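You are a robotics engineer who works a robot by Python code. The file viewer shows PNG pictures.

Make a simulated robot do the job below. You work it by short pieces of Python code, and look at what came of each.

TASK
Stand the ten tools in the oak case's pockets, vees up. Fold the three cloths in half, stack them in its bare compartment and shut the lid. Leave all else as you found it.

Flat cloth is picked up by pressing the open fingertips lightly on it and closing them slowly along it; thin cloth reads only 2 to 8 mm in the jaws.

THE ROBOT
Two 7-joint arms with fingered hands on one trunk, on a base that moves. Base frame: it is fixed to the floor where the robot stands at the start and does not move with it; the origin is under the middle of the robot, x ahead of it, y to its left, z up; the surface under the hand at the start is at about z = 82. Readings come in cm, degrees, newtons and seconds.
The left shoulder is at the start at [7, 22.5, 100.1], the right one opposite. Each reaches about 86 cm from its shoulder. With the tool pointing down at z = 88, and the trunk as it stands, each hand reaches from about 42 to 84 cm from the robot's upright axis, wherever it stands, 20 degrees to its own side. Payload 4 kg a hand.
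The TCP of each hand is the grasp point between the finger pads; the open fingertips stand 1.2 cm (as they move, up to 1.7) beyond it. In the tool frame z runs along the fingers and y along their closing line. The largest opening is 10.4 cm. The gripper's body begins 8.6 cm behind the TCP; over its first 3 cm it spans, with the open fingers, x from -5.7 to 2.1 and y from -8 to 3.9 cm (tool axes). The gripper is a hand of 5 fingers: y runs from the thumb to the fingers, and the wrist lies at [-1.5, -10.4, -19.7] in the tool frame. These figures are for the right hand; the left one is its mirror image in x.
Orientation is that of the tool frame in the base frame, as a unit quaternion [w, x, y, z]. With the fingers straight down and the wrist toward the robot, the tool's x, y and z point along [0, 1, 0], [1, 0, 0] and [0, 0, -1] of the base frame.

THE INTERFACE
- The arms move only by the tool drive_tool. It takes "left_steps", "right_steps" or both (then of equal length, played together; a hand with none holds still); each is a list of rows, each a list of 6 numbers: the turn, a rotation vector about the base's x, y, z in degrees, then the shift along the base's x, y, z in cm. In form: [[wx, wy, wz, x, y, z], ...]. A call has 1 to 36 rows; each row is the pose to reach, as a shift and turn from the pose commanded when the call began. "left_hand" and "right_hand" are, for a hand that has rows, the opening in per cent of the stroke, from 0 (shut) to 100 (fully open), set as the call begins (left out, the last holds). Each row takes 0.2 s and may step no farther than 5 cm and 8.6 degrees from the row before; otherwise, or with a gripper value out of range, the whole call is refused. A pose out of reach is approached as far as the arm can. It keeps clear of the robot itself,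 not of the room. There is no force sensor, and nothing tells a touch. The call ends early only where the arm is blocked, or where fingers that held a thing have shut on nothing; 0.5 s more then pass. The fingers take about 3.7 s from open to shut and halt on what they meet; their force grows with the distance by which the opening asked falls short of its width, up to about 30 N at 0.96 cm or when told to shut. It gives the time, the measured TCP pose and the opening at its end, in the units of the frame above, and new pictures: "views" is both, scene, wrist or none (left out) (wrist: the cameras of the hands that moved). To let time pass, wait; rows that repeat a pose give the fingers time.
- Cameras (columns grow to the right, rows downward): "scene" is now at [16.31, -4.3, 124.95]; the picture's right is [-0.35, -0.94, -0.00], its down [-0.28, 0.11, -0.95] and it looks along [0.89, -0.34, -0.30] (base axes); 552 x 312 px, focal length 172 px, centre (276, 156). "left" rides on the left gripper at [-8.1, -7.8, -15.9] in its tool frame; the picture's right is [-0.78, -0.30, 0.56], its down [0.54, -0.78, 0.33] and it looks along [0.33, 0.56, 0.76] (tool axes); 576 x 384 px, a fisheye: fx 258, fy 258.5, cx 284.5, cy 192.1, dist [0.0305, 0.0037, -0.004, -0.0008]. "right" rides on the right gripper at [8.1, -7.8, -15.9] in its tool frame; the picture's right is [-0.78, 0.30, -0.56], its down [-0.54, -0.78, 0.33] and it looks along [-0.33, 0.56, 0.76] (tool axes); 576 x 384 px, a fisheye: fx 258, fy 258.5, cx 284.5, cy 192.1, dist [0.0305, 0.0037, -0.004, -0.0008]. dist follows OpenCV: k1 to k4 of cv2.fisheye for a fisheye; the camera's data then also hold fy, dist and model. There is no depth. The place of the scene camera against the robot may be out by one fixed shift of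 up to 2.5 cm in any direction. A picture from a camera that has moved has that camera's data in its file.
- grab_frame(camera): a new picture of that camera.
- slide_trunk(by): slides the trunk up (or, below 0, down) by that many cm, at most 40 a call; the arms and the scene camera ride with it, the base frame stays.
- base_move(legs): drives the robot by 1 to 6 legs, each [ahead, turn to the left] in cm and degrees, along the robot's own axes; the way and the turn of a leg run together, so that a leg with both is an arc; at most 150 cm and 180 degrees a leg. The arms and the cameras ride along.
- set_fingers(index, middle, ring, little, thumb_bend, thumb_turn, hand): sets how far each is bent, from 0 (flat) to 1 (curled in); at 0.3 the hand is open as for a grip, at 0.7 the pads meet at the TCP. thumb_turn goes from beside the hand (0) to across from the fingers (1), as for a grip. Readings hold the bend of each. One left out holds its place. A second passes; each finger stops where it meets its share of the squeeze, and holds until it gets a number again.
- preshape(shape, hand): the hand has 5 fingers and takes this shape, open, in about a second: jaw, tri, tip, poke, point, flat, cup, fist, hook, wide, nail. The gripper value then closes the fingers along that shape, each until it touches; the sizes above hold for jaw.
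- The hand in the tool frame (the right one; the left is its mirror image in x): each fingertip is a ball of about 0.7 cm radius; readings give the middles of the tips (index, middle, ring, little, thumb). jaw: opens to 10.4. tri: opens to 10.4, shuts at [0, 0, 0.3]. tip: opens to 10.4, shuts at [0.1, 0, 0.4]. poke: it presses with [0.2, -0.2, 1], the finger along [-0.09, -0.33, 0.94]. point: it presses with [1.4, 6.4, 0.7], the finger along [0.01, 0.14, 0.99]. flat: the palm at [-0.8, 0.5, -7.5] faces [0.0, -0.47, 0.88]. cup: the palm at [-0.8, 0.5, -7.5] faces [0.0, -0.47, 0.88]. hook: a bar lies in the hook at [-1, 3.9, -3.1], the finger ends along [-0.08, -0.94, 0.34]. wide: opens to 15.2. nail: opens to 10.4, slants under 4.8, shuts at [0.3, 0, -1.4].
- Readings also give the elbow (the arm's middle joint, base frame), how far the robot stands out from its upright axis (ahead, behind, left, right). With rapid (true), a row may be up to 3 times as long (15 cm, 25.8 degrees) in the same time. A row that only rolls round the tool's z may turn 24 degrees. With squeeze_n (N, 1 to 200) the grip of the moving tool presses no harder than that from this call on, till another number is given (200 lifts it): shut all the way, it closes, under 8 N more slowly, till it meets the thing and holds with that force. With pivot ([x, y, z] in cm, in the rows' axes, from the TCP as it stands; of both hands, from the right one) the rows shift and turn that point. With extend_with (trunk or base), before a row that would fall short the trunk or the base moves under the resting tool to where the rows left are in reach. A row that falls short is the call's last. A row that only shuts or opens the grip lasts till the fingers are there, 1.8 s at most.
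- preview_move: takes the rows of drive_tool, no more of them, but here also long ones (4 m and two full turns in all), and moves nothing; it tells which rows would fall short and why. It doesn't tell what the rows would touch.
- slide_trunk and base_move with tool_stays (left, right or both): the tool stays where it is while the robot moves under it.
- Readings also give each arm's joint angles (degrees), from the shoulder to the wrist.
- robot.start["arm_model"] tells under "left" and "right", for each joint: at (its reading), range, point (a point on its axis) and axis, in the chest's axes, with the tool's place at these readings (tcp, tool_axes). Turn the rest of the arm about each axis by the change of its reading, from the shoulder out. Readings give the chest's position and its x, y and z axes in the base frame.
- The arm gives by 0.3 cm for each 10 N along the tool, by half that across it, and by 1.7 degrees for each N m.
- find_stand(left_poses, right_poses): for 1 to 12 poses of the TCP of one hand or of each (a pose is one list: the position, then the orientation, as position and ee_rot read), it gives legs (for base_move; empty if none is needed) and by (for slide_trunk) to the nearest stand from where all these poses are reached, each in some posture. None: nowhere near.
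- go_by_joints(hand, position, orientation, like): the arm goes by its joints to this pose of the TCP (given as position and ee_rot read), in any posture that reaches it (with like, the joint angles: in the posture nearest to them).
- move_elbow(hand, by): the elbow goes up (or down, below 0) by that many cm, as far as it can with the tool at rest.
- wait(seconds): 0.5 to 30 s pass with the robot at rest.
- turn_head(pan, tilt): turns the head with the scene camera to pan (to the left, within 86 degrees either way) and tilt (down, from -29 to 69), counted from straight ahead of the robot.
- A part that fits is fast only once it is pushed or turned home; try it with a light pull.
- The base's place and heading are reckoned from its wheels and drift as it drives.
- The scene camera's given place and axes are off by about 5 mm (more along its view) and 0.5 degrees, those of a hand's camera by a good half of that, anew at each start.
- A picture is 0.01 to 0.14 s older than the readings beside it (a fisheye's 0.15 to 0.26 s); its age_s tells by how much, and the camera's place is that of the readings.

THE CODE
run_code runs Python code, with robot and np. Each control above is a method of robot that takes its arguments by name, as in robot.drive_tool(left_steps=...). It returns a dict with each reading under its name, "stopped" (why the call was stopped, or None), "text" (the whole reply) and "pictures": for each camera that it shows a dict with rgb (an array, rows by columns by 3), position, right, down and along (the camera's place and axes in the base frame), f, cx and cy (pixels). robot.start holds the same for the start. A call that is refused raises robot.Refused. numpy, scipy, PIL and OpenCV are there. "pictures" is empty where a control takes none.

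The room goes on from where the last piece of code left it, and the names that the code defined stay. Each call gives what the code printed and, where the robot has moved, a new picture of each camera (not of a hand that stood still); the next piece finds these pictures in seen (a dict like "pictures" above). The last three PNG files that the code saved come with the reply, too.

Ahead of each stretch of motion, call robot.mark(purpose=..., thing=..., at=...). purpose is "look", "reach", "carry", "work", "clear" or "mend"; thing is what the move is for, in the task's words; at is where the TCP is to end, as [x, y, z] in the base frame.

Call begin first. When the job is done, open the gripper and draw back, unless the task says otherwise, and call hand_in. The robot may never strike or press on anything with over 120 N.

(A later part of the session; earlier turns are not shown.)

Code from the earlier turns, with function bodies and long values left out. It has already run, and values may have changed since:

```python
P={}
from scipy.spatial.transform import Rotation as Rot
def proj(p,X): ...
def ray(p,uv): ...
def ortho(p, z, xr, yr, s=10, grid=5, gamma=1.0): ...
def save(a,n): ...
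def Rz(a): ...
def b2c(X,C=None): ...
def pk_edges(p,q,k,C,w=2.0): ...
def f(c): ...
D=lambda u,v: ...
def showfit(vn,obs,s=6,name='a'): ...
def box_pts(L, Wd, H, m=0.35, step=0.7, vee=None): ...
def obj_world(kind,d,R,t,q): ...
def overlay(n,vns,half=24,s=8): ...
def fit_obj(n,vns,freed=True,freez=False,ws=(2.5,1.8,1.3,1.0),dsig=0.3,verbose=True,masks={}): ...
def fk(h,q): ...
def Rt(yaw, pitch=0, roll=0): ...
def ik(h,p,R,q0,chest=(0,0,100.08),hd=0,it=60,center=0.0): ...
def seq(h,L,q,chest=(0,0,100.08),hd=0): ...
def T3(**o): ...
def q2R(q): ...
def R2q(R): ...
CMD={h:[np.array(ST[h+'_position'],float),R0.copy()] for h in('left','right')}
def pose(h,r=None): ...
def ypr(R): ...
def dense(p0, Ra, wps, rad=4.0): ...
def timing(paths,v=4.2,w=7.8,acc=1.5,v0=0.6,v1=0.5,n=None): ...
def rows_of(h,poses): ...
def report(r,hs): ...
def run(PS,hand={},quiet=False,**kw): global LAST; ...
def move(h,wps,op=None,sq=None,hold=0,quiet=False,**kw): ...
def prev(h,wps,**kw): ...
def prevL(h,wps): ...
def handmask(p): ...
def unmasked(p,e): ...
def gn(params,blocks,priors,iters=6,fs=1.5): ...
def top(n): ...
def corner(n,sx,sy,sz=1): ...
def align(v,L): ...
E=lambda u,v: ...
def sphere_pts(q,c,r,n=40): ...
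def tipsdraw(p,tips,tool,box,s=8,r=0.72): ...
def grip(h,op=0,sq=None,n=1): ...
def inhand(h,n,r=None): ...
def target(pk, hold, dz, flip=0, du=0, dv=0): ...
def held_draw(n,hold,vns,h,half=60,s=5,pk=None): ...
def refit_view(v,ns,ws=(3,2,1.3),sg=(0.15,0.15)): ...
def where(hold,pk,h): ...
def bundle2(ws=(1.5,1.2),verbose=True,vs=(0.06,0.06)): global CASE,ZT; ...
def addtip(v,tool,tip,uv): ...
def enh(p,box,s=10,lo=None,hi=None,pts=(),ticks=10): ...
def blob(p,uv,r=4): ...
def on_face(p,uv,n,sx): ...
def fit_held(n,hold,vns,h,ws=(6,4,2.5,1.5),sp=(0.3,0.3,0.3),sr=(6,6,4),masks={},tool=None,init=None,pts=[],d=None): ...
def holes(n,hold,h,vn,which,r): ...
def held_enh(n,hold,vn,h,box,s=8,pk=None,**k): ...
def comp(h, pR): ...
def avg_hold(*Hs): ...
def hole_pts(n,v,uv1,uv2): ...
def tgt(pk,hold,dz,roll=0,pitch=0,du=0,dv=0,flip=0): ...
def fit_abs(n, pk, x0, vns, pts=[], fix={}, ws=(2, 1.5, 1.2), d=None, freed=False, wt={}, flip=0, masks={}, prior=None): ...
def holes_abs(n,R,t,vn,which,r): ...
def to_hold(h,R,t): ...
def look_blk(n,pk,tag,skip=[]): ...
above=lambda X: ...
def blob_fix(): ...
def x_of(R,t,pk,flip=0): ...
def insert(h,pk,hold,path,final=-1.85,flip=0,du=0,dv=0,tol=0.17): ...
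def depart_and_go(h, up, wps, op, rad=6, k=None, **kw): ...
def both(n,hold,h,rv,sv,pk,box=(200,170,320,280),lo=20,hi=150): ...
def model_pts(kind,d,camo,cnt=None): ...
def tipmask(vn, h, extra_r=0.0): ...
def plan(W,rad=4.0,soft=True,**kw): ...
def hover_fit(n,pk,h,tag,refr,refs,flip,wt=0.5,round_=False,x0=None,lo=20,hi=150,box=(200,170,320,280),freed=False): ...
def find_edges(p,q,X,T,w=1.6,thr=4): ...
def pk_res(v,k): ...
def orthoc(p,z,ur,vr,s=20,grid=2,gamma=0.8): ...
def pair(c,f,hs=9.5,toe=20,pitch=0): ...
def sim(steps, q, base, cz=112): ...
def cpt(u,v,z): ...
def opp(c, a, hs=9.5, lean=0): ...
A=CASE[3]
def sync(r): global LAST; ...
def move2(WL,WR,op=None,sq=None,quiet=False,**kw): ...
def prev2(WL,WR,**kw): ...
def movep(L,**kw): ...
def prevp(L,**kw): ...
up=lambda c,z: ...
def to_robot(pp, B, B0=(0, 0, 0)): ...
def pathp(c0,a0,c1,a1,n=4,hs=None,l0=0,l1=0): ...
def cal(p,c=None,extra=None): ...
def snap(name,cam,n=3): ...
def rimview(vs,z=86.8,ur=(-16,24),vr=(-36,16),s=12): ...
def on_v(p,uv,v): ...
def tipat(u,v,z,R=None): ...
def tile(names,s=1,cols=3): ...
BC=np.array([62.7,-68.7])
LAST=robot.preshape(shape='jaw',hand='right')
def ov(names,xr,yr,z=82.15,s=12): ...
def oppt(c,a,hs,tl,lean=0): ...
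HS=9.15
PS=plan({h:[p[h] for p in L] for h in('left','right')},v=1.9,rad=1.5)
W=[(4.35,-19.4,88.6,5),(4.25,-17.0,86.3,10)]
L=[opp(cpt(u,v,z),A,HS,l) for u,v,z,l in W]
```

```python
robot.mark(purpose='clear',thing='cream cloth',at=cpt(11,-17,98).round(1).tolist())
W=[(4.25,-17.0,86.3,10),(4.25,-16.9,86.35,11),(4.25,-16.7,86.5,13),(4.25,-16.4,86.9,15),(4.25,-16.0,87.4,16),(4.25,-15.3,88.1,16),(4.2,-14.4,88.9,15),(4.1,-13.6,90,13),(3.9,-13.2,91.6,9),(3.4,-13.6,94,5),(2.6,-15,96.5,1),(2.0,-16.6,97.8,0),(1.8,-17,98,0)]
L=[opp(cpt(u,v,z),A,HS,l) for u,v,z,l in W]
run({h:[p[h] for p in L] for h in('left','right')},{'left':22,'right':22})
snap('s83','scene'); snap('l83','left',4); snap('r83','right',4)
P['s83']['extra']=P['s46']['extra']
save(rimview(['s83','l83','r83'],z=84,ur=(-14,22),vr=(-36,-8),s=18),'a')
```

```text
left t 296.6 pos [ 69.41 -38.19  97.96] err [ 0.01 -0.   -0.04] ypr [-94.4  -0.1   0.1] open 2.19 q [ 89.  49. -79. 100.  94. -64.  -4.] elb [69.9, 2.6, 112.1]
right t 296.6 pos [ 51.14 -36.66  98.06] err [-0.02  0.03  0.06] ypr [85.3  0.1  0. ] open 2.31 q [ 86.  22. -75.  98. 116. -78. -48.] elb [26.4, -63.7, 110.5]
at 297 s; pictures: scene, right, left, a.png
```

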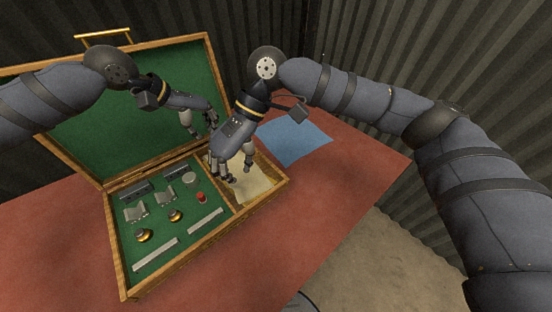

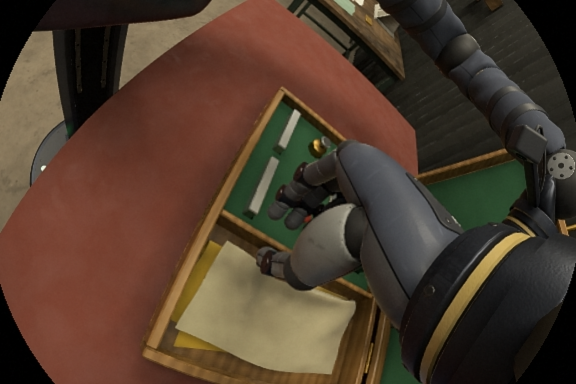

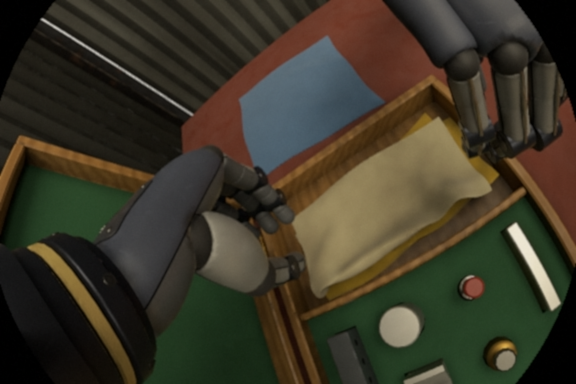

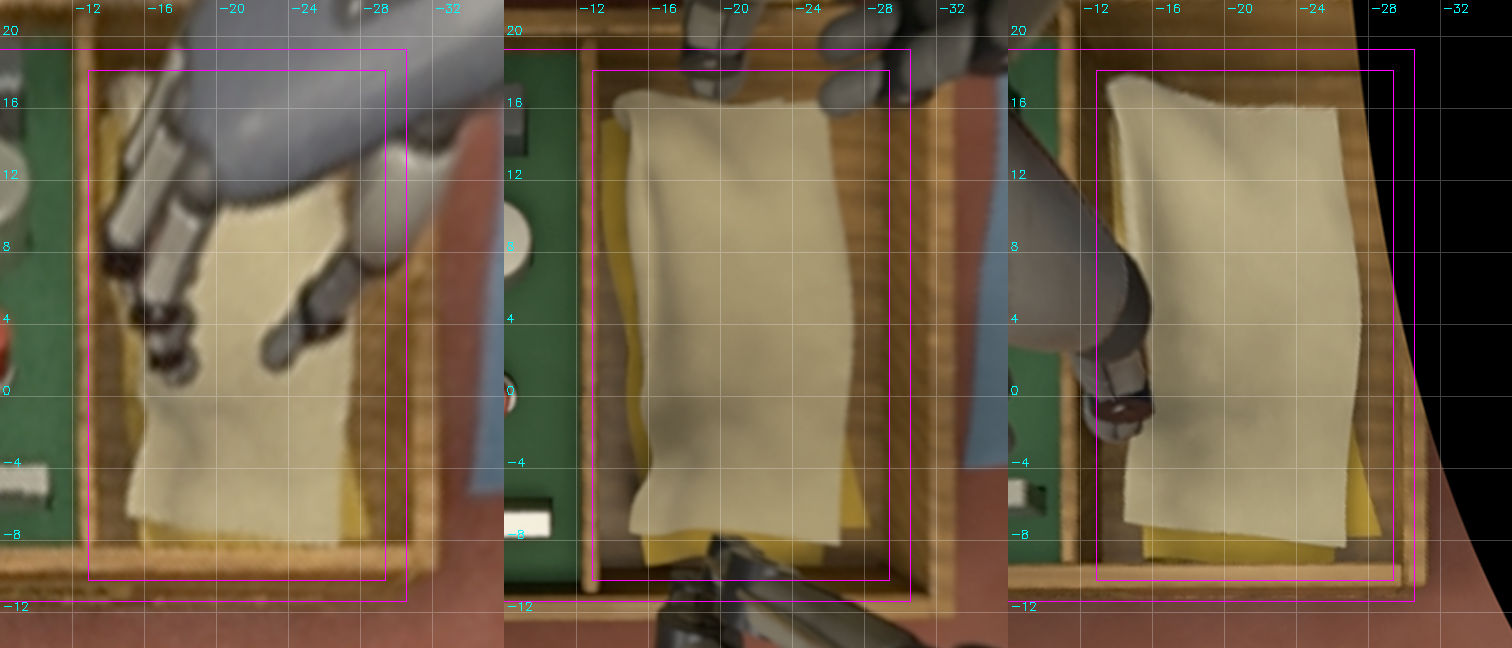

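```python
q0={h:np.array(LAST[h+'_joint angles']) for h in('left','right')}
for B in [(19,-27,-42),(19,-27,-48),(19,-31,-40),(19,-31,-46),(18,-35,-38)]:
    print(B)
    sim([('pick',opp((*BC,83),-8,HS),B),('lift',opp((*BC,99),-8,HS),B),('rim',opp(cpt(4.3,-33,96.5),A,HS),B),('end',opp(cpt(4.3,-17,86.8),A,HS,10),B),('off',opp(cpt(4.3,-13.5,90),A,HS,14),B)],{h:q.copy() for h,q in q0.items()},None)
save(np.hstack([ortho(cal(P[n]),82.15,(42,84),(-92,-48),14,2,0.8) for n in('s83','l83','l79')]),'a')
```

```text
(19, -27, -42)
pick       | l [75, 18, -77, 58, 86, -54, -22] e0 el[68, -30, 104] | r [73, 26, -77, 72, 110, -84, -82] e0 el[23, -77, 103]
lift       | l [88, 18, -71, 59, 89, -69, -17] e0 el[69, -30, 111] | r [89, 26, -76, 73, 122, -93, -73] e0 el[23, -78, 112]
rim        | l [81, 47, -70, 99, 87, -67, -2] e0 el[72, -14, 109] | r [84, 21, -75, 94, 115, -81, -54] e0 el[26, -77, 109]
end        | l [56, 80, -67, 116, 101, -39, -28] e0 el[66, 5, 109] | r [80, -1, -88, 96, 95, -70, -33] e0 el[35, -68, 107]
off        | l [53, 89, -63, 118, 116, -37, -41] e0 el[63, 8, 111] | r [86, -9, -88, 93, 97, -72, -27] e0 el[38, -65, 110]
(19, -27, -48)
pick       | l [74, 29, -77, 67, 85, -53, -16] e0 el[70, -29, 104] | r [74, 15, -79, 63, 110, -86, -86] e0 el[23, -75, 104]
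lift       | l [87, 28, -71, 68, 88, -69, -12] e0 el[71, -30, 111] | r [90, 16, -77, 64, 122, -94, -77] e0 el[23, -76, 113]
rim        | l [80, 57, -70, 104, 88, -66, 0] e0 el[73, -14, 109] | r [85, 12, -76, 88, 116, -83, -58] e0 el[25, -75, 110]
end        | l [57, 91, -72, 119, 107, -33, -33] e0 el[66, 4, 112] | r [81, -8, -89, 91, 97, -71, -37] e0 el[33, -66, 107]
off        | l [65, 100, -78, 121, 123, -34, -48] e0 el[63, 7, 114] | r [87, -15, -88, 88, 99, -73, -31] e0 el[36, -63, 110]
(19, -31, -40)
pick       | l [74, 22, -78, 67, 85, -54, -19] e0 el[69, -29, 104] | r [71, 28, -77, 81, 108, -80, -74] e0 el[23, -82, 103]
lift       | l [87, 22, -71, 68, 89, -69, -14] e0 el[70, -30, 111] | r [87, 28, -74, 82, 120, -89, -65] e0 el[24, -83, 111]
rim        | l [80, 51, -70, 103, 89, -67, -4] e0 el[71, -14, 109] | r [83, 20, -75, 99, 113, -78, -47] e0 el[28, -80, 109]
end        | l [55, 84, -67, 117, 107, -39, -36] e0 el[63, 4, 110] | r [80, -5, -88, 96, 92, -69, -27] e0 el[38, -70, 107]
off        | l [54, 93, -66, 118, 124, -38, -50] e0 el[61, 7, 113] | r [87, -13, -88, 92, 95, -71, -22] e0 el[40, -66, 110]
(19, -31, -46)
pick       | l [73, 33, -78, 75, 84, -53, -14] e0 el[71, -29, 104] | r [73, 19, -78, 73, 109, -82, -78] e0 el[23, -80, 103]
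lift       | l [86, 32, -71, 76, 89, -69, -10] e0 el[72, -30, 111] | r [89, 19, -75, 74, 120, -91, -69] e0 el[24, -81, 112]
rim        | l [80, 61, -69, 108, 90, -66, -2] e0 el[72, -14, 109] | r [84, 12, -76, 93, 114, -80, -51] e0 el[27, -78, 109]
end        | l [58, 95, -74, 120, 114, -33, -42] e0 el[63, 3, 113] | r [81, -11, -89, 91, 94, -70, -31] e0 el[36, -68, 107]
off        | l [73, 103, -86, 121, 127, -37, -55] e0 el[60, 6, 114] | r [87, -19, -88, 88, 97, -72, -26] e0 el[38, -65, 110]
(18, -35, -38)
pick       | l [73, 26, -78, 72, 86, -54, -20] e0 el[68, -29, 104] | r [70, 28, -77, 86, 106, -77, -68] e0 el[24, -85, 102]
lift       | l [86, 26, -71, 73, 91, -70, -15] e0 el[69, -30, 111] | r [86, 28, -72, 87, 118, -87, -58] e0 el[25, -86, 111]
rim        | l [80, 54, -69, 105, 92, -67, -8] e0 el[69, -14, 109] | r [83, 17, -75, 101, 110, -76, -41] e0 el[30, -83, 109]
end        | l [53, 87, -66, 114, 115, -41, -46] e0 el[60, 2, 110] | r [80, -9, -89, 93, 91, -68, -23] e0 el[39, -71, 107]
off        | l [57, 95, -69, 115, 131, -42, -59] e0 el[57, 5, 113] | r [87, -17, -88, 88, 94, -71, -19] e0 el[41, -67, 110]
at 297 s; pictures: a.png
```

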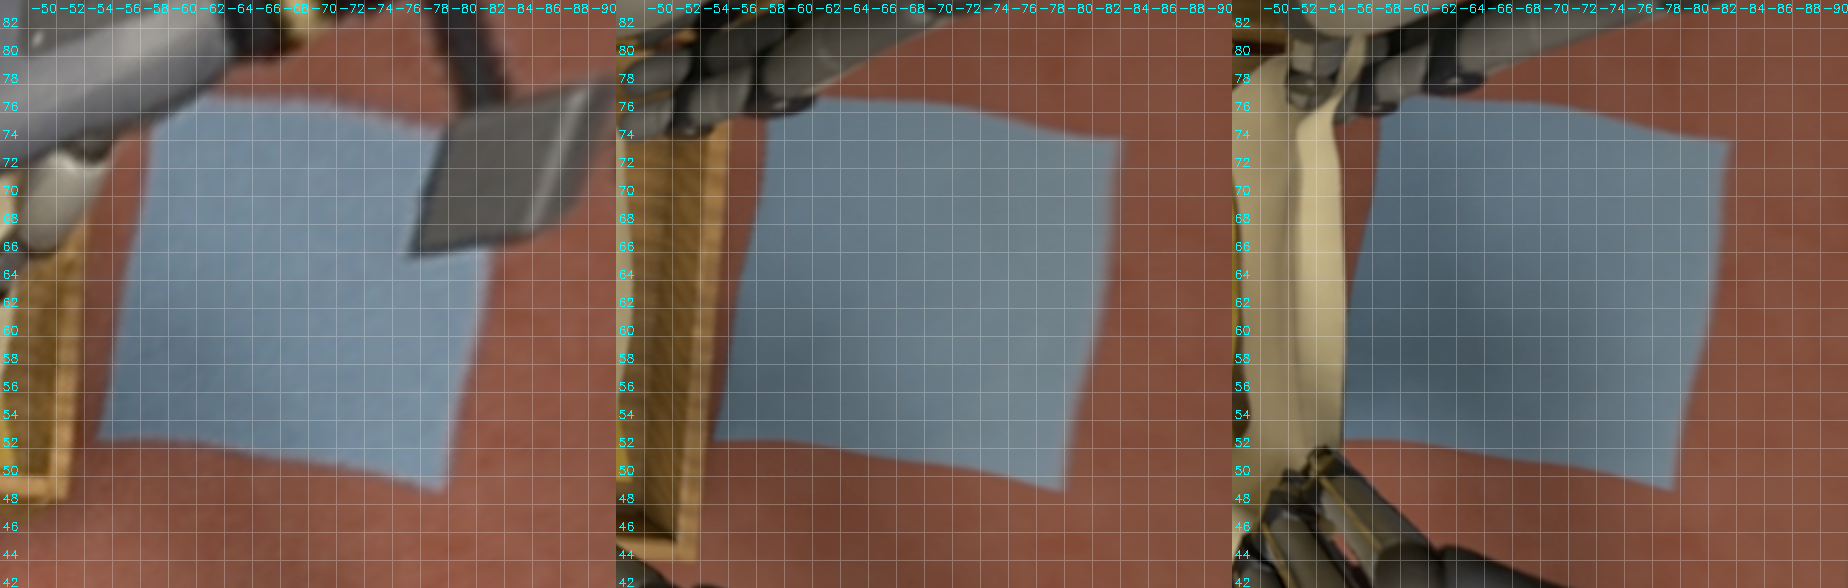

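```python
def box3(p,xr,yr,zs,B):
    pts=[]
    for z in zs:
        for x in xr:
            for y in yr: pts.append(proj(cal(p),Rz(B[2])@np.array([x,y,z])+[B[0],B[1],0]))
    return pts
B0=tuple(LAST['robot x, y, heading'])
a=[]
for n in('r79','r83','r78'):
    a.append(enh(P[n],(0,0,220,300),3,lo=0,hi=110,pts=[box3(P[n],(3,),(-7,7),(30,50,70,82),B0),box3(P[n],(-9,),(-7,7),(30,50,70,82),B0)],ticks=20))
save(np.hstack(a),'a')
save(np.hstack([ortho(cal(P[n]),82.03,(0,50),(-60,10),8,5,0.5) for n in('r79','r83','r78')]),'b')
```

```text
at 297 s; pictures: a.png, b.png
```

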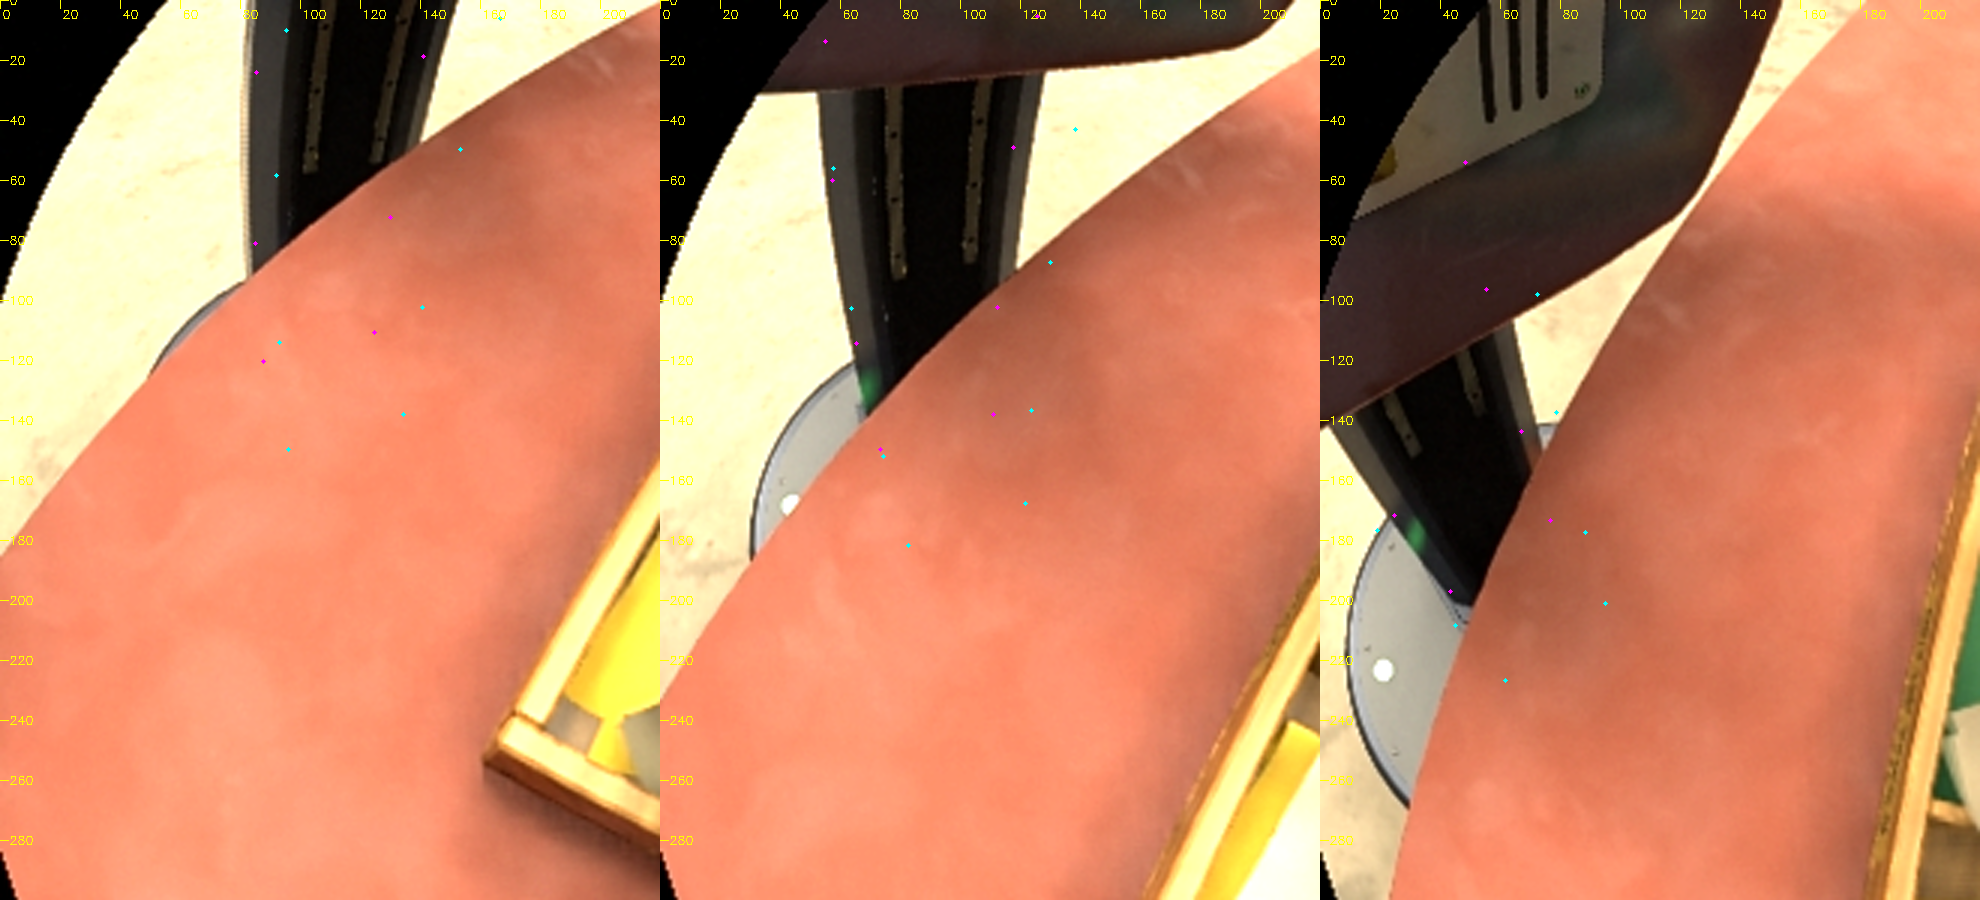

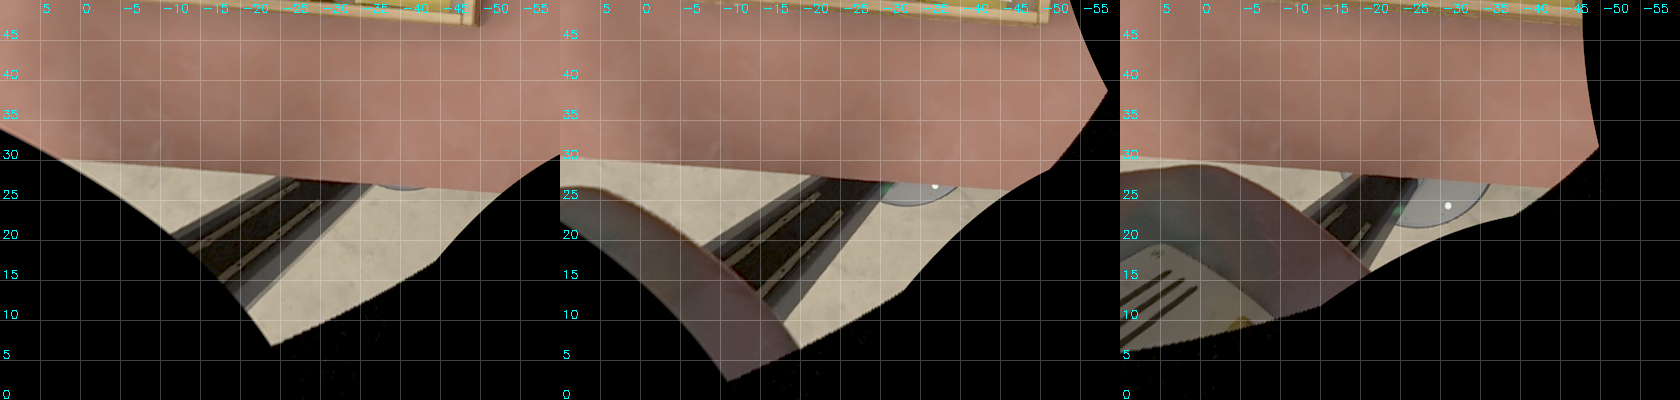

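```python
def tri2(L):
    Am=np.zeros((3,3)); b=np.zeros(3)
    for n,uv in L:
        p=cal(P[n]); d=ray(p,uv); M=np.eye(3)-np.outer(d,d); Am+=M; b+=M@p['position']
    return np.linalg.solve(Am,b)
for L_ in([('r79',(103,57)),('r83',(79,92)),('r78',(31,151))],[('r79',(126,54)),('r83',(103,87)),('r78',(52,138))]):
    X=tri2(L_); print(X.round(1),(Rz(-B0[2])@(X-[B0[0],B0[1],0])).round(1))
for B in [(22,-22,-44),(21,-24,-43),(23,-21,-46),(20,-25,-43)]:
    print(B)
    sim([('pick',opp((*BC,83),-8,HS),B),('lift',opp((*BC,99),-8,HS),B),('rim',opp(cpt(4.3,-33,96.5),A,HS),B),('end',opp(cpt(4.3,-17,86.8),A,HS,10),B),('off',opp(cpt(4.3,-13.5,90),A,HS,14),B)],{h:q.copy() for h,q in q0.items()},None)
```

```text
[ 11.1 -12.9  61.5] [-5.8 -2.7 61.5]
[15.2 -8.6 61.9] [-5.2  3.2 61.9]
(22, -22, -44)
pick       | l [75, 11, -78, 51, 85, -53, -20] e0 el[69, -29, 104] | r [74, 27, -78, 67, 112, -87, -89] e0 el[23, -73, 104]
lift       | l [89, 11, -71, 53, 87, -68, -15] e0 el[69, -30, 112] | r [91, 28, -80, 68, 124, -96, -80] e0 el[23, -74, 113]
rim        | l [82, 41, -72, 97, 83, -67, 4] e0 el[75, -14, 109] | r [85, 26, -76, 94, 119, -84, -61] e0 el[24, -73, 110]
end        | l [59, 76, -70, 120, 88, -39, -12] e0 el[71, 6, 107] | r [80, 6, -88, 102, 97, -71, -36] e0 el[34, -67, 107]
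off        | l [56, 85, -65, 123, 101, -35, -23] e0 el[68, 10, 110] | r [86, -1, -87, 101, 98, -73, -29] e0 el[37, -64, 110]
(21, -24, -43)
pick       | l [75, 14, -78, 54, 85, -53, -20] e0 el[69, -29, 104] | r [73, 28, -78, 70, 112, -86, -86] e0 el[23, -75, 104]
lift       | l [88, 14, -71, 56, 87, -68, -15] e0 el[69, -30, 112] | r [90, 28, -78, 71, 123, -95, -77] e0 el[23, -76, 113]
rim        | l [82, 43, -71, 98, 85, -67, 2] e0 el[74, -14, 109] | r [85, 25, -76, 95, 118, -83, -58] e0 el[25, -75, 110]
end        | l [58, 77, -69, 119, 93, -39, -18] e0 el[69, 6, 108] | r [80, 4, -88, 101, 96, -71, -34] e0 el[35, -68, 107]
off        | l [55, 87, -64, 122, 107, -35, -30] e0 el[66, 9, 111] | r [86, -4, -87, 99, 97, -73, -27] e0 el[38, -65, 110]
(23, -21, -46)
pick       | l [75, 13, -78, 54, 83, -52, -16] e0 el[70, -29, 104] | r [75, 26, -79, 64, 113, -88, -91] e0 el[23, -72, 104]
lift       | l [88, 13, -72, 55, 86, -68, -12] e0 el[71, -30, 112] | r [92, 26, -80, 66, 125, -97, -83] e0 el[24, -72, 113]
rim        | l [82, 43, -72, 99, 82, -66, 7] e0 el[77, -14, 109] | r [86, 26, -77, 93, 120, -85, -63] e0 el[24, -72, 110]
end        | l [59, 78, -71, 122, 84, -37, -8] e0 el[73, 6, 108] | r [81, 6, -88, 103, 97, -71, -38] e0 el[33, -66, 107]
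off        | l [57, 88, -67, 126, 98, -33, -19] e0 el[70, 10, 111] | r [86, -1, -87, 102, 98, -73, -30] e0 el[36, -64, 110]
(20, -25, -43)
pick       | l [75, 16, -77, 55, 86, -54, -21] e0 el[68, -29, 104] | r [73, 26, -78, 69, 111, -85, -85] e0 el[23, -75, 104]
lift       | l [88, 16, -71, 57, 88, -69, -16] e0 el[69, -30, 111] | r [90, 26, -78, 70, 123, -94, -76] e0 el[23, -76, 113]
rim        | l [81, 45, -71, 98, 86, -67, 0] e0 el[73, -14, 109] | r [85, 23, -75, 94, 117, -82, -57] e0 el[25, -75, 110]
end        | l [57, 79, -68, 117, 96, -39, -23] e0 el[68, 5, 108] | r [80, 1, -88, 98, 96, -71, -34] e0 el[34, -67, 107]
off        | l [54, 88, -63, 120, 111, -36, -35] e0 el[65, 9, 111] | r [86, -6, -87, 96, 97, -73, -28] e0 el[37, -64, 110]
at 297 s; pictures: none, as the robot has not moved
```

```python
def arc(B,s,t):
    h=np.radians(B[2]); tt=np.radians(t); ch=s if abs(tt)<1e-6 else 2*s/tt*np.sin(tt/2)
    return (B[0]+ch*np.cos(h+tt/2),B[1]+ch*np.sin(h+tt/2),B[2]+t)
B1=arc(B0,8.5,-8); print(np.round(B1,1))
BC=np.array([62.9,-68.5]); AB=-8.3
pp=to_robot(opp((*BC,93),AB,HS),B1,B0)
for h in pp: print(h,pp[h][0].round(1),np.round(b2c(pp[h][0]),1))
pl=to_robot(opp((*BC,100),AB,HS),B1,B0)
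sim([('P0',pp,B0),('above',opp((*BC,93),AB,HS),B1),('pick',opp((*BC,83),AB,HS),B1),('lift',opp((*BC,100),AB,HS),B1),('back',pl,B0),('rim',opp(cpt(4.3,-33,97),A,HS),B0)],{h:q.copy() for h,q in q0.items()},None)
mid=opp(cpt(2.5,-30,97),A+2,HS)
prevp([mid,pp])
```

```text
[ 23.5 -20.1 -46.7]
left [ 72.2 -56.8  93. ] [ 15.2 -35.4   8.1]
right [ 53.9 -56.7  93. ] [ -3.  -36.8   8.1]
P0         | l [85, 14, -77, 56, 87, -61, -13] e0 el[66, -16, 109] | r [85, 26, -80, 66, 120, -94, -86] e0 el[24, -65, 110]
above      | l [83, 14, -74, 56, 84, -62, -13] e0 el[71, -29, 109] | r [86, 26, -81, 66, 121, -94, -87] e0 el[23, -72, 110]
pick       | l [73, 12, -73, 53, 79, -55, -17] e0 el[70, -29, 103] | r [76, 25, -80, 63, 114, -88, -93] e0 el[24, -71, 105]
lift       | l [88, 12, -69, 54, 84, -69, -13] e0 el[71, -30, 112] | r [93, 25, -81, 64, 126, -98, -84] e0 el[24, -71, 114]
back       | l [89, 13, -70, 54, 85, -69, -13] e0 el[66, -17, 112] | r [94, 25, -82, 64, 126, -98, -84] e0 el[25, -65, 114]
rim        | l [85, 18, -71, 65, 85, -68, -13] e0 el[67, -14, 110] | r [88, 30, -78, 78, 122, -90, -73] e0 el[23, -66, 111]
10 every row is in reach
left
at 297 s; pictures: scene
```

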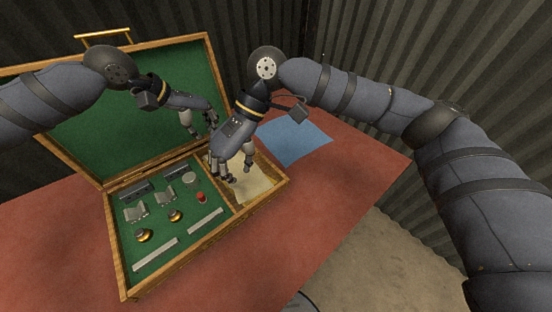

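```python
robot.mark(purpose='reach',thing='blue cloth',at=[72.0,-69.8,83.3])
pp=to_robot(opp((BC[0]-4.5,BC[1]+0.5,95),AB,HS),B1,B0)
movep([pp],op=50,sq=16)
r=robot.base_move(legs=[[8.5,-8]]); sync(r); print(r['stopped'],r['robot x, y, heading'],pose('left')[0],pose('right')[0],r['left_elbow'])
snap('s84','scene'); snap('l84','left',4); snap('r84','right',4)
P['s84']['extra']=P['s46']['extra']
save(ov(['s84','l84','r84'],(42,84),(-90,-48),s=14),'a')
```

```text
left t 298.7 pos [ 67.59 -57.06  94.99] err [-0.04 -0.09 -0.01] ypr [-90.6  -0.1   0.1] open 5.18 q [ 89.  16. -83.  66.  87. -59.  -2.] elb [66.6, -15.8, 111.7]
right t 298.7 pos [ 49.3  -56.93  95.05] err [-0.03 -0.05  0.05] ypr [89.9 -0.   0.1] open 5.03 q [ 83.  33. -73.  77. 118. -98. -81.] elb [20.3, -66.7, 109.0]
None [23.79, -19.99, -47.1] [ 67.42 -69.46  95.01] [ 49.32 -66.79  95.02] [72.2, -28.6, 111.6]
at 300 s; pictures: scene, right, left, a.png
```

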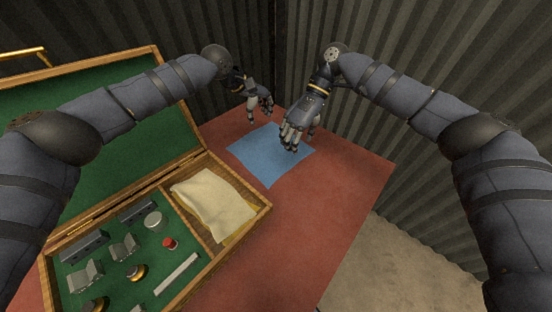

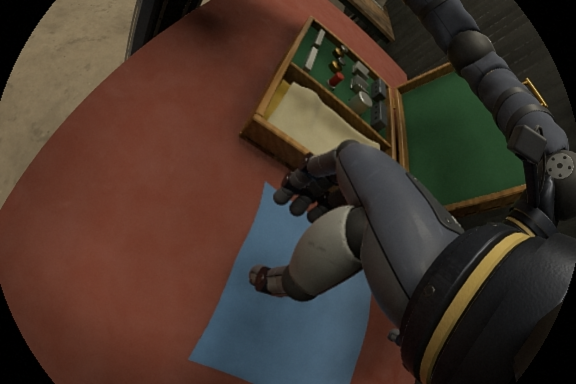

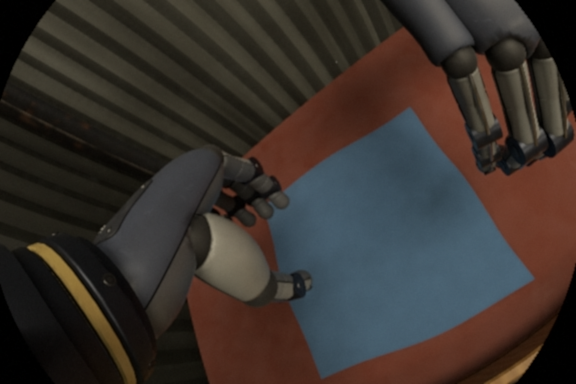

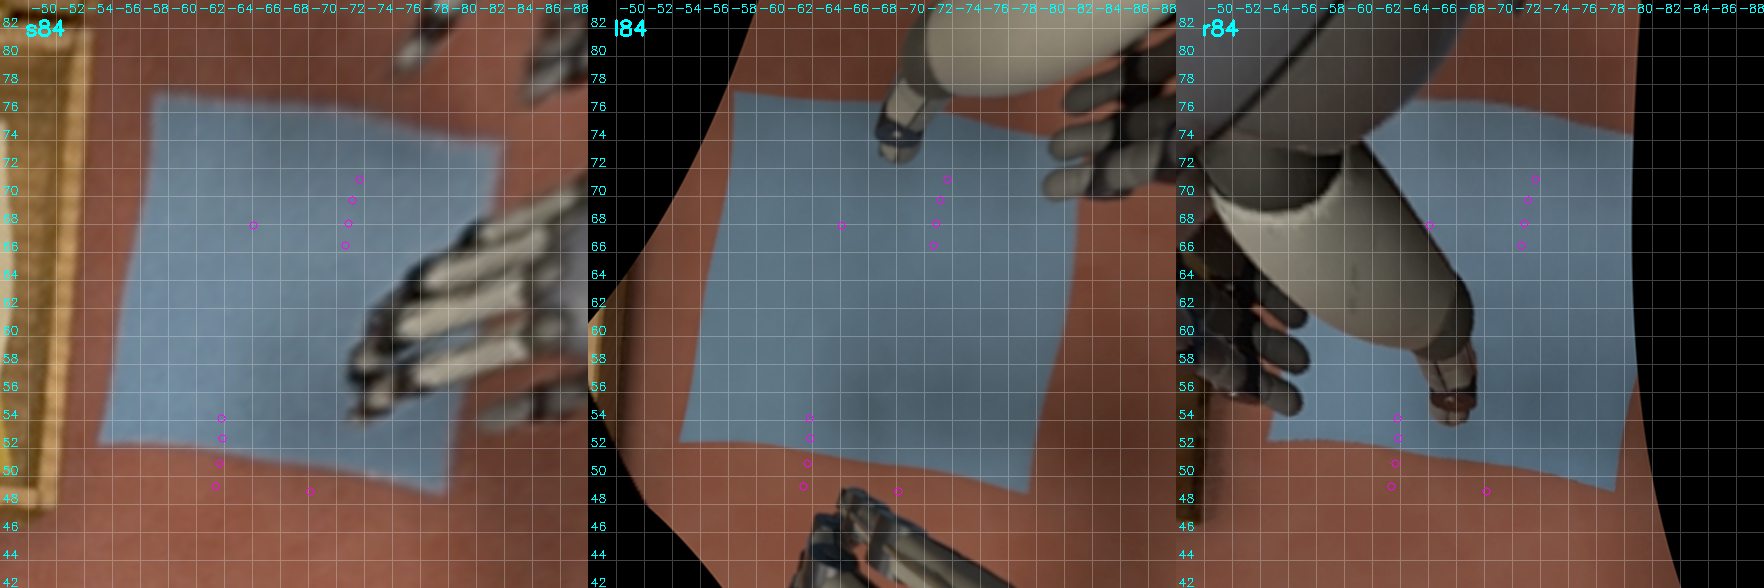

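```python
BC=np.array([63.5,-69.0]); AB=-9.6
ab=oppt((*BC,85.5),AB,HS,-0.9); mid=oppt((BC[0]-1,BC[1],90),AB,HS,-0.9)
prevp([mid,ab])
movep([mid,ab])
pk=oppt((*BC,82.98),AB,HS,-0.9); pk={h:comp(h,pk[h]) for h in pk}
run({h:[(pk[h][0]+[0,0,dz],pk[h][1]) for dz in(1.2,0.5,0.15,0)] for h in pk})
for h in pk:
    x,R=pose(h); print(h,[(x+R@np.array(t)).round(2).tolist() for t in LAST[h+'_fingertips']])
snap('l85','left',4); snap('r85','right',4)
save(ov(['l85','r85'],(44,82),(-88,-50),s=18),'a')
```

```text
7 every row is in reach
left 
left t 301.9 pos [ 72.48 -70.59  85.46] err [-0.04 -0.06 -0.04] ypr [-99.4   0.8  -0. ] open 5.19 q [ 79.  13. -80.  51.  89. -53. -19.] elb [70.8, -29.6, 106.01]
right t 301.9 pos [ 54.45 -67.53  85.49] err [-0.03 -0.06 -0.01] ypr [80.2  1.1  0.1] open 5.03 q [ 77.  24. -78.  61. 115. -91. -91.] elb [24.1, -70.5, 105.5]
left t 303.2 pos [ 72.47 -70.5   83.31] err [-0.09 -0.04  0.29] ypr [-100.     0.8    0.1] open 5.22 q [ 78.  12. -81.  49.  90. -51. -22.] elb [70.4, -29.8, 105.2]
right t 303.2 pos [ 54.49 -67.41  83.26] err [-0.02  0.01  0.27] ypr [80.7  0.4 -0.4] open 5.07 q [ 75.  23. -79.  60. 113. -89. -93.] elb [24.2, -70.2, 104.5]
left [[71.41, -73.7, 82.97], [72.98, -73.95, 82.97], [74.63, -74.28, 83.37], [76.11, -74.77, 84.56], [73.16, -67.2, 82.94]]
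right [[54.48, -64.0, 82.87], [56.11, -64.32, 82.88], [57.9, -64.59, 83.27], [59.33, -64.54, 84.5], [53.99, -70.76, 82.9]]
at 303 s; pictures: scene, right, left, a.png
```

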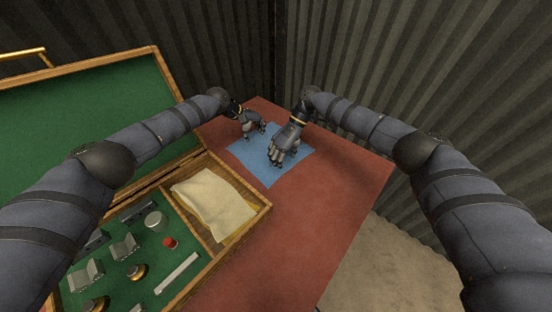

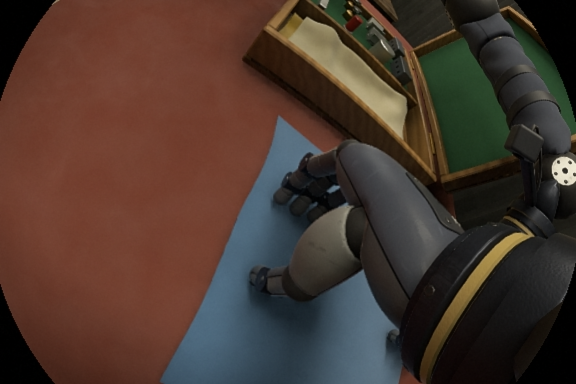

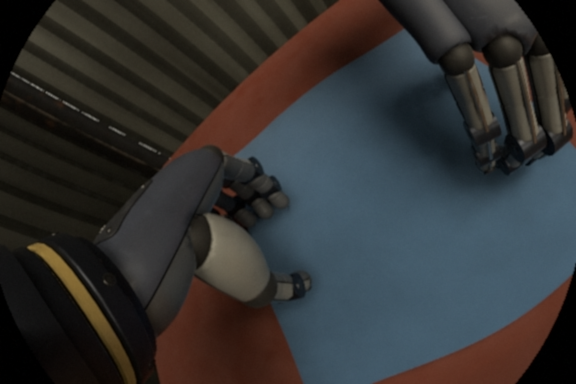

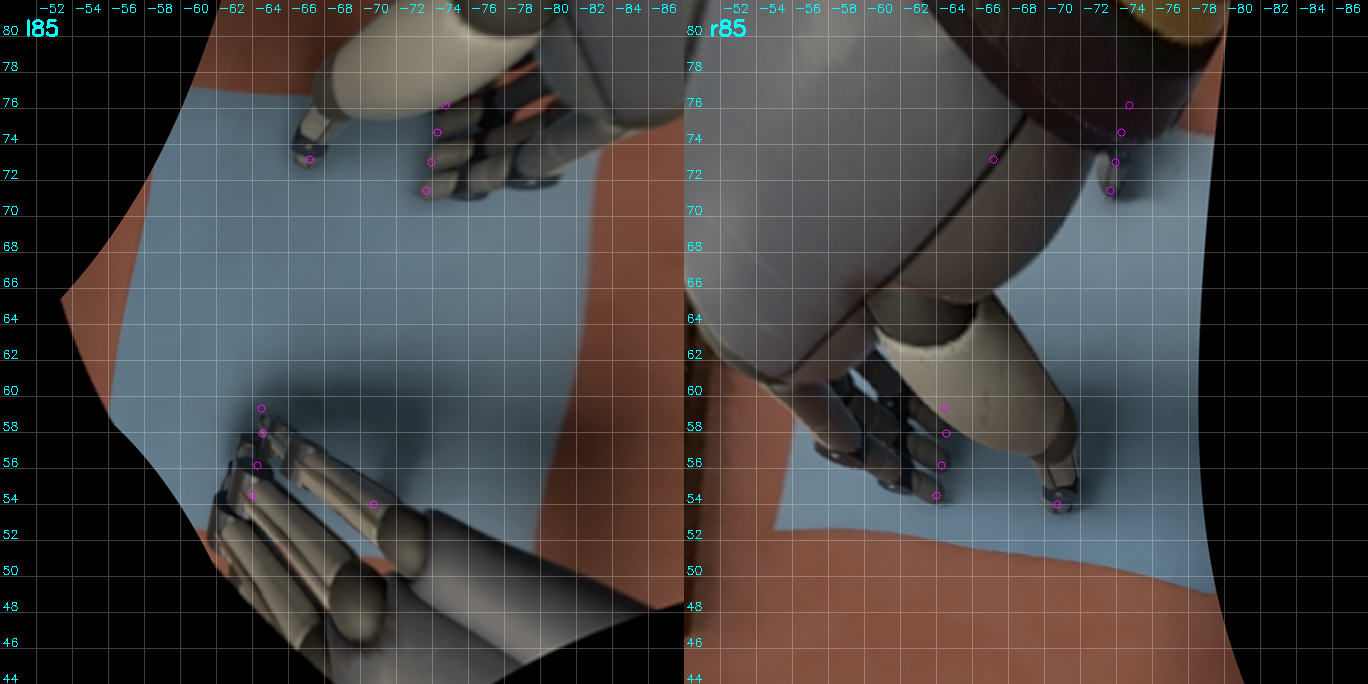

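```python
robot.mark(purpose='work',thing='blue cloth',at=[72.5,-70.5,83.3])
try:
    run({h:[tuple(CMD[h])] for h in('left','right')},{'left':0,'right':0},squeeze_n=16)
except RuntimeError as e: print(e)
for h in pk:
    x,R=pose(h); print(h,[(x+R@np.array(t)).round(2).tolist() for t in LAST[h+'_fingertips']])
snap('l86','left',4); snap('r86','right',4)
save(ov(['l86','r86'],(44,82),(-88,-50),s=18),'a')
save(np.hstack([enh(P['l86'],(230,130,520,320),3),enh(P['r86'],(200,110,390,300),3)]),'b')
```

```text
left t 305.7 pos [ 72.44 -70.59  83.19] err [-0.12 -0.13  0.17] ypr [-100.    1.   -0.] open 1.2 q [ 77.  12. -81.  49.  90. -50. -22.] elb [70.4, -29.8, 105.1]
right t 305.7 pos [ 54.46 -67.4   83.12] err [-0.05  0.02  0.13] ypr [80.6  0.6 -0.1] open 1.07 q [ 75.  23. -79.  60. 113. -90. -93.] elb [24.3, -70.1, 104.4]
left [[71.83, -71.24, 82.99], [73.43, -71.33, 82.92], [75.13, -71.7, 83.21], [76.57, -72.11, 84.35], [72.42, -69.86, 83.28]]
right [[53.91, -67.22, 82.9], [55.72, -66.65, 82.93], [57.36, -67.34, 83.07], [58.7, -67.39, 84.37], [54.27, -68.67, 83.01]]
at 306 s; pictures: scene, right, left, a.png, b.png
```

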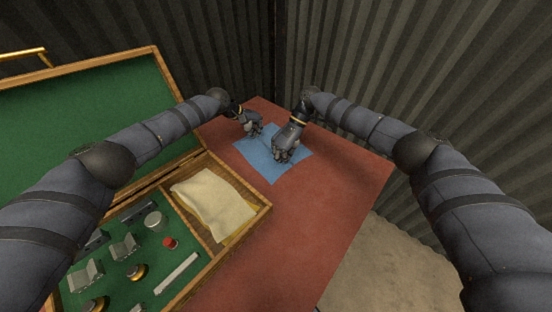

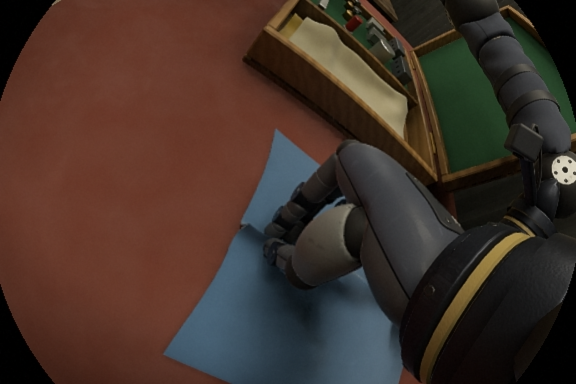

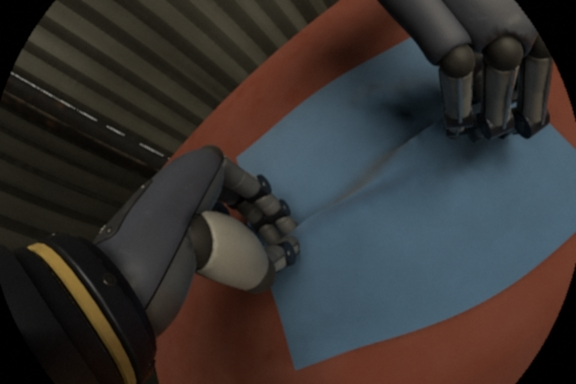

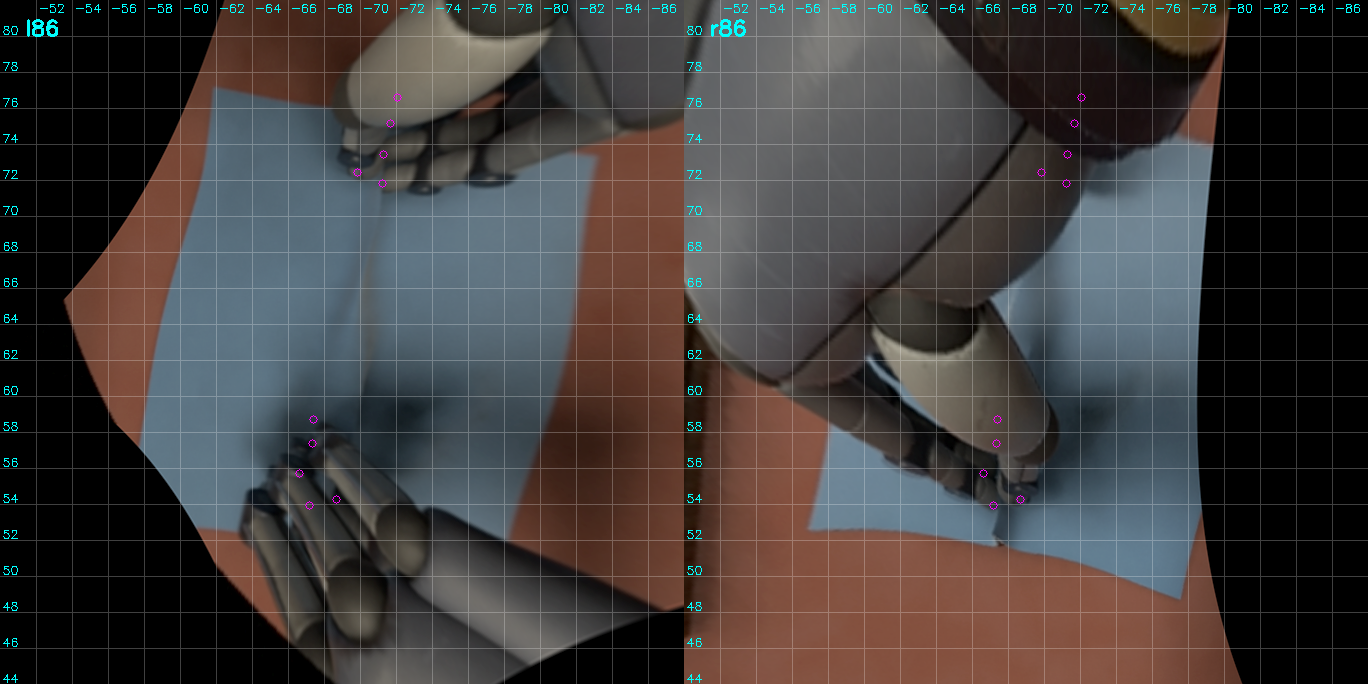

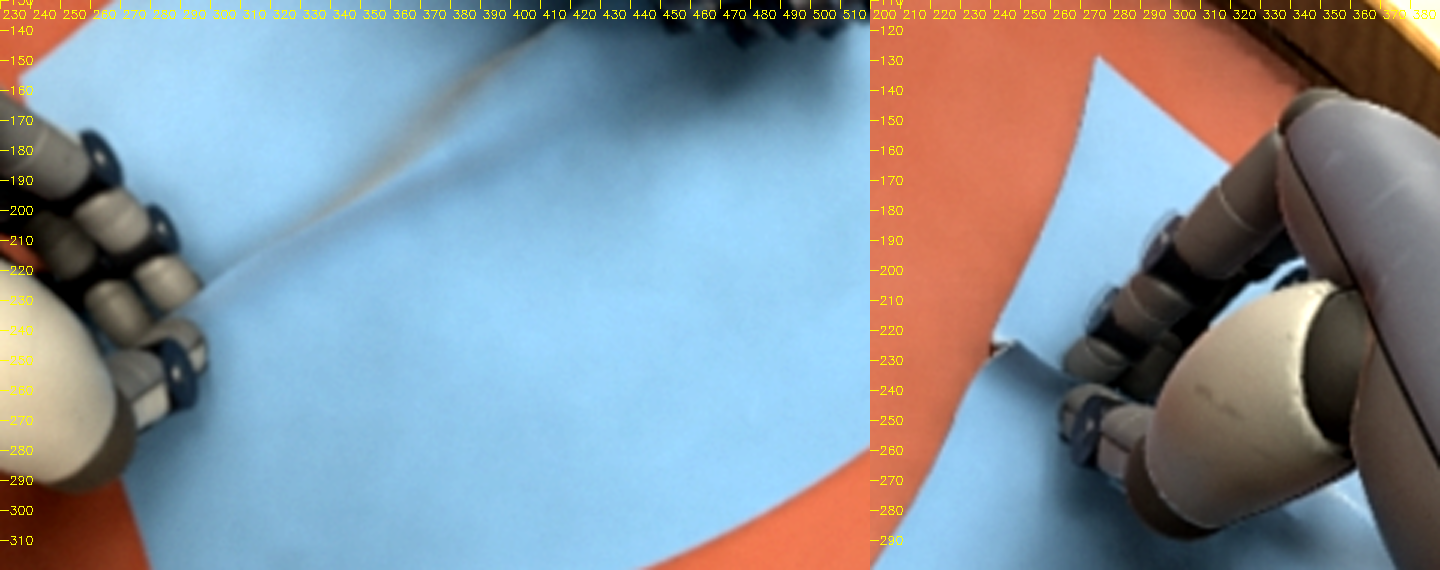

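```python
robot.mark(purpose='mend',thing='blue cloth',at=[72.5,-70.4,83.3])
xl,Rl=CMD['left']; xl=xl.copy(); ey=Rz(AB)@np.array([0,-1,0.])
R0l=Rl@Rot.from_euler('x',1.0,degrees=True).as_matrix()   # fingers level with / a little under the thumb
run({'left':[(xl+[0,0,0.5],Rl),(xl+[0,0,0.95],R0l)]},quiet=True)
run({'left':[(xl+ey*d+[0,0,0.95],R0l) for d in(0.25,0.5,0.78,1.05,1.33,1.6,1.85,2.0)]+[(xl+ey*2.0+[0,0,dz],R0l) for dz in(0.45,0.1,0.0)]},{'left':42},squeeze_n=16)
x,R=pose('left'); print([(x+R@np.array(t)).round(2).tolist() for t in LAST['left_fingertips']])
snap('l87','left',4); snap('r87','right',4)
save(ov(['l87','r87'],(44,82),(-88,-50),s=18),'a')
```

```text
left t 310.1 pos [ 72.24 -72.52  83.36] err [ 0.01 -0.09  0.34] ypr [-100.     0.3    0. ] open 4.35 q [ 78.   6. -79.  40.  91. -52. -26.] elb [68.2, -32.3, 105.4]
[[71.09, -75.22, 82.93], [72.83, -75.64, 82.91], [74.37, -75.88, 83.4], [75.96, -76.28, 84.57], [72.84, -69.52, 83.04]]
at 310 s; pictures: scene, right, left, a.png
```

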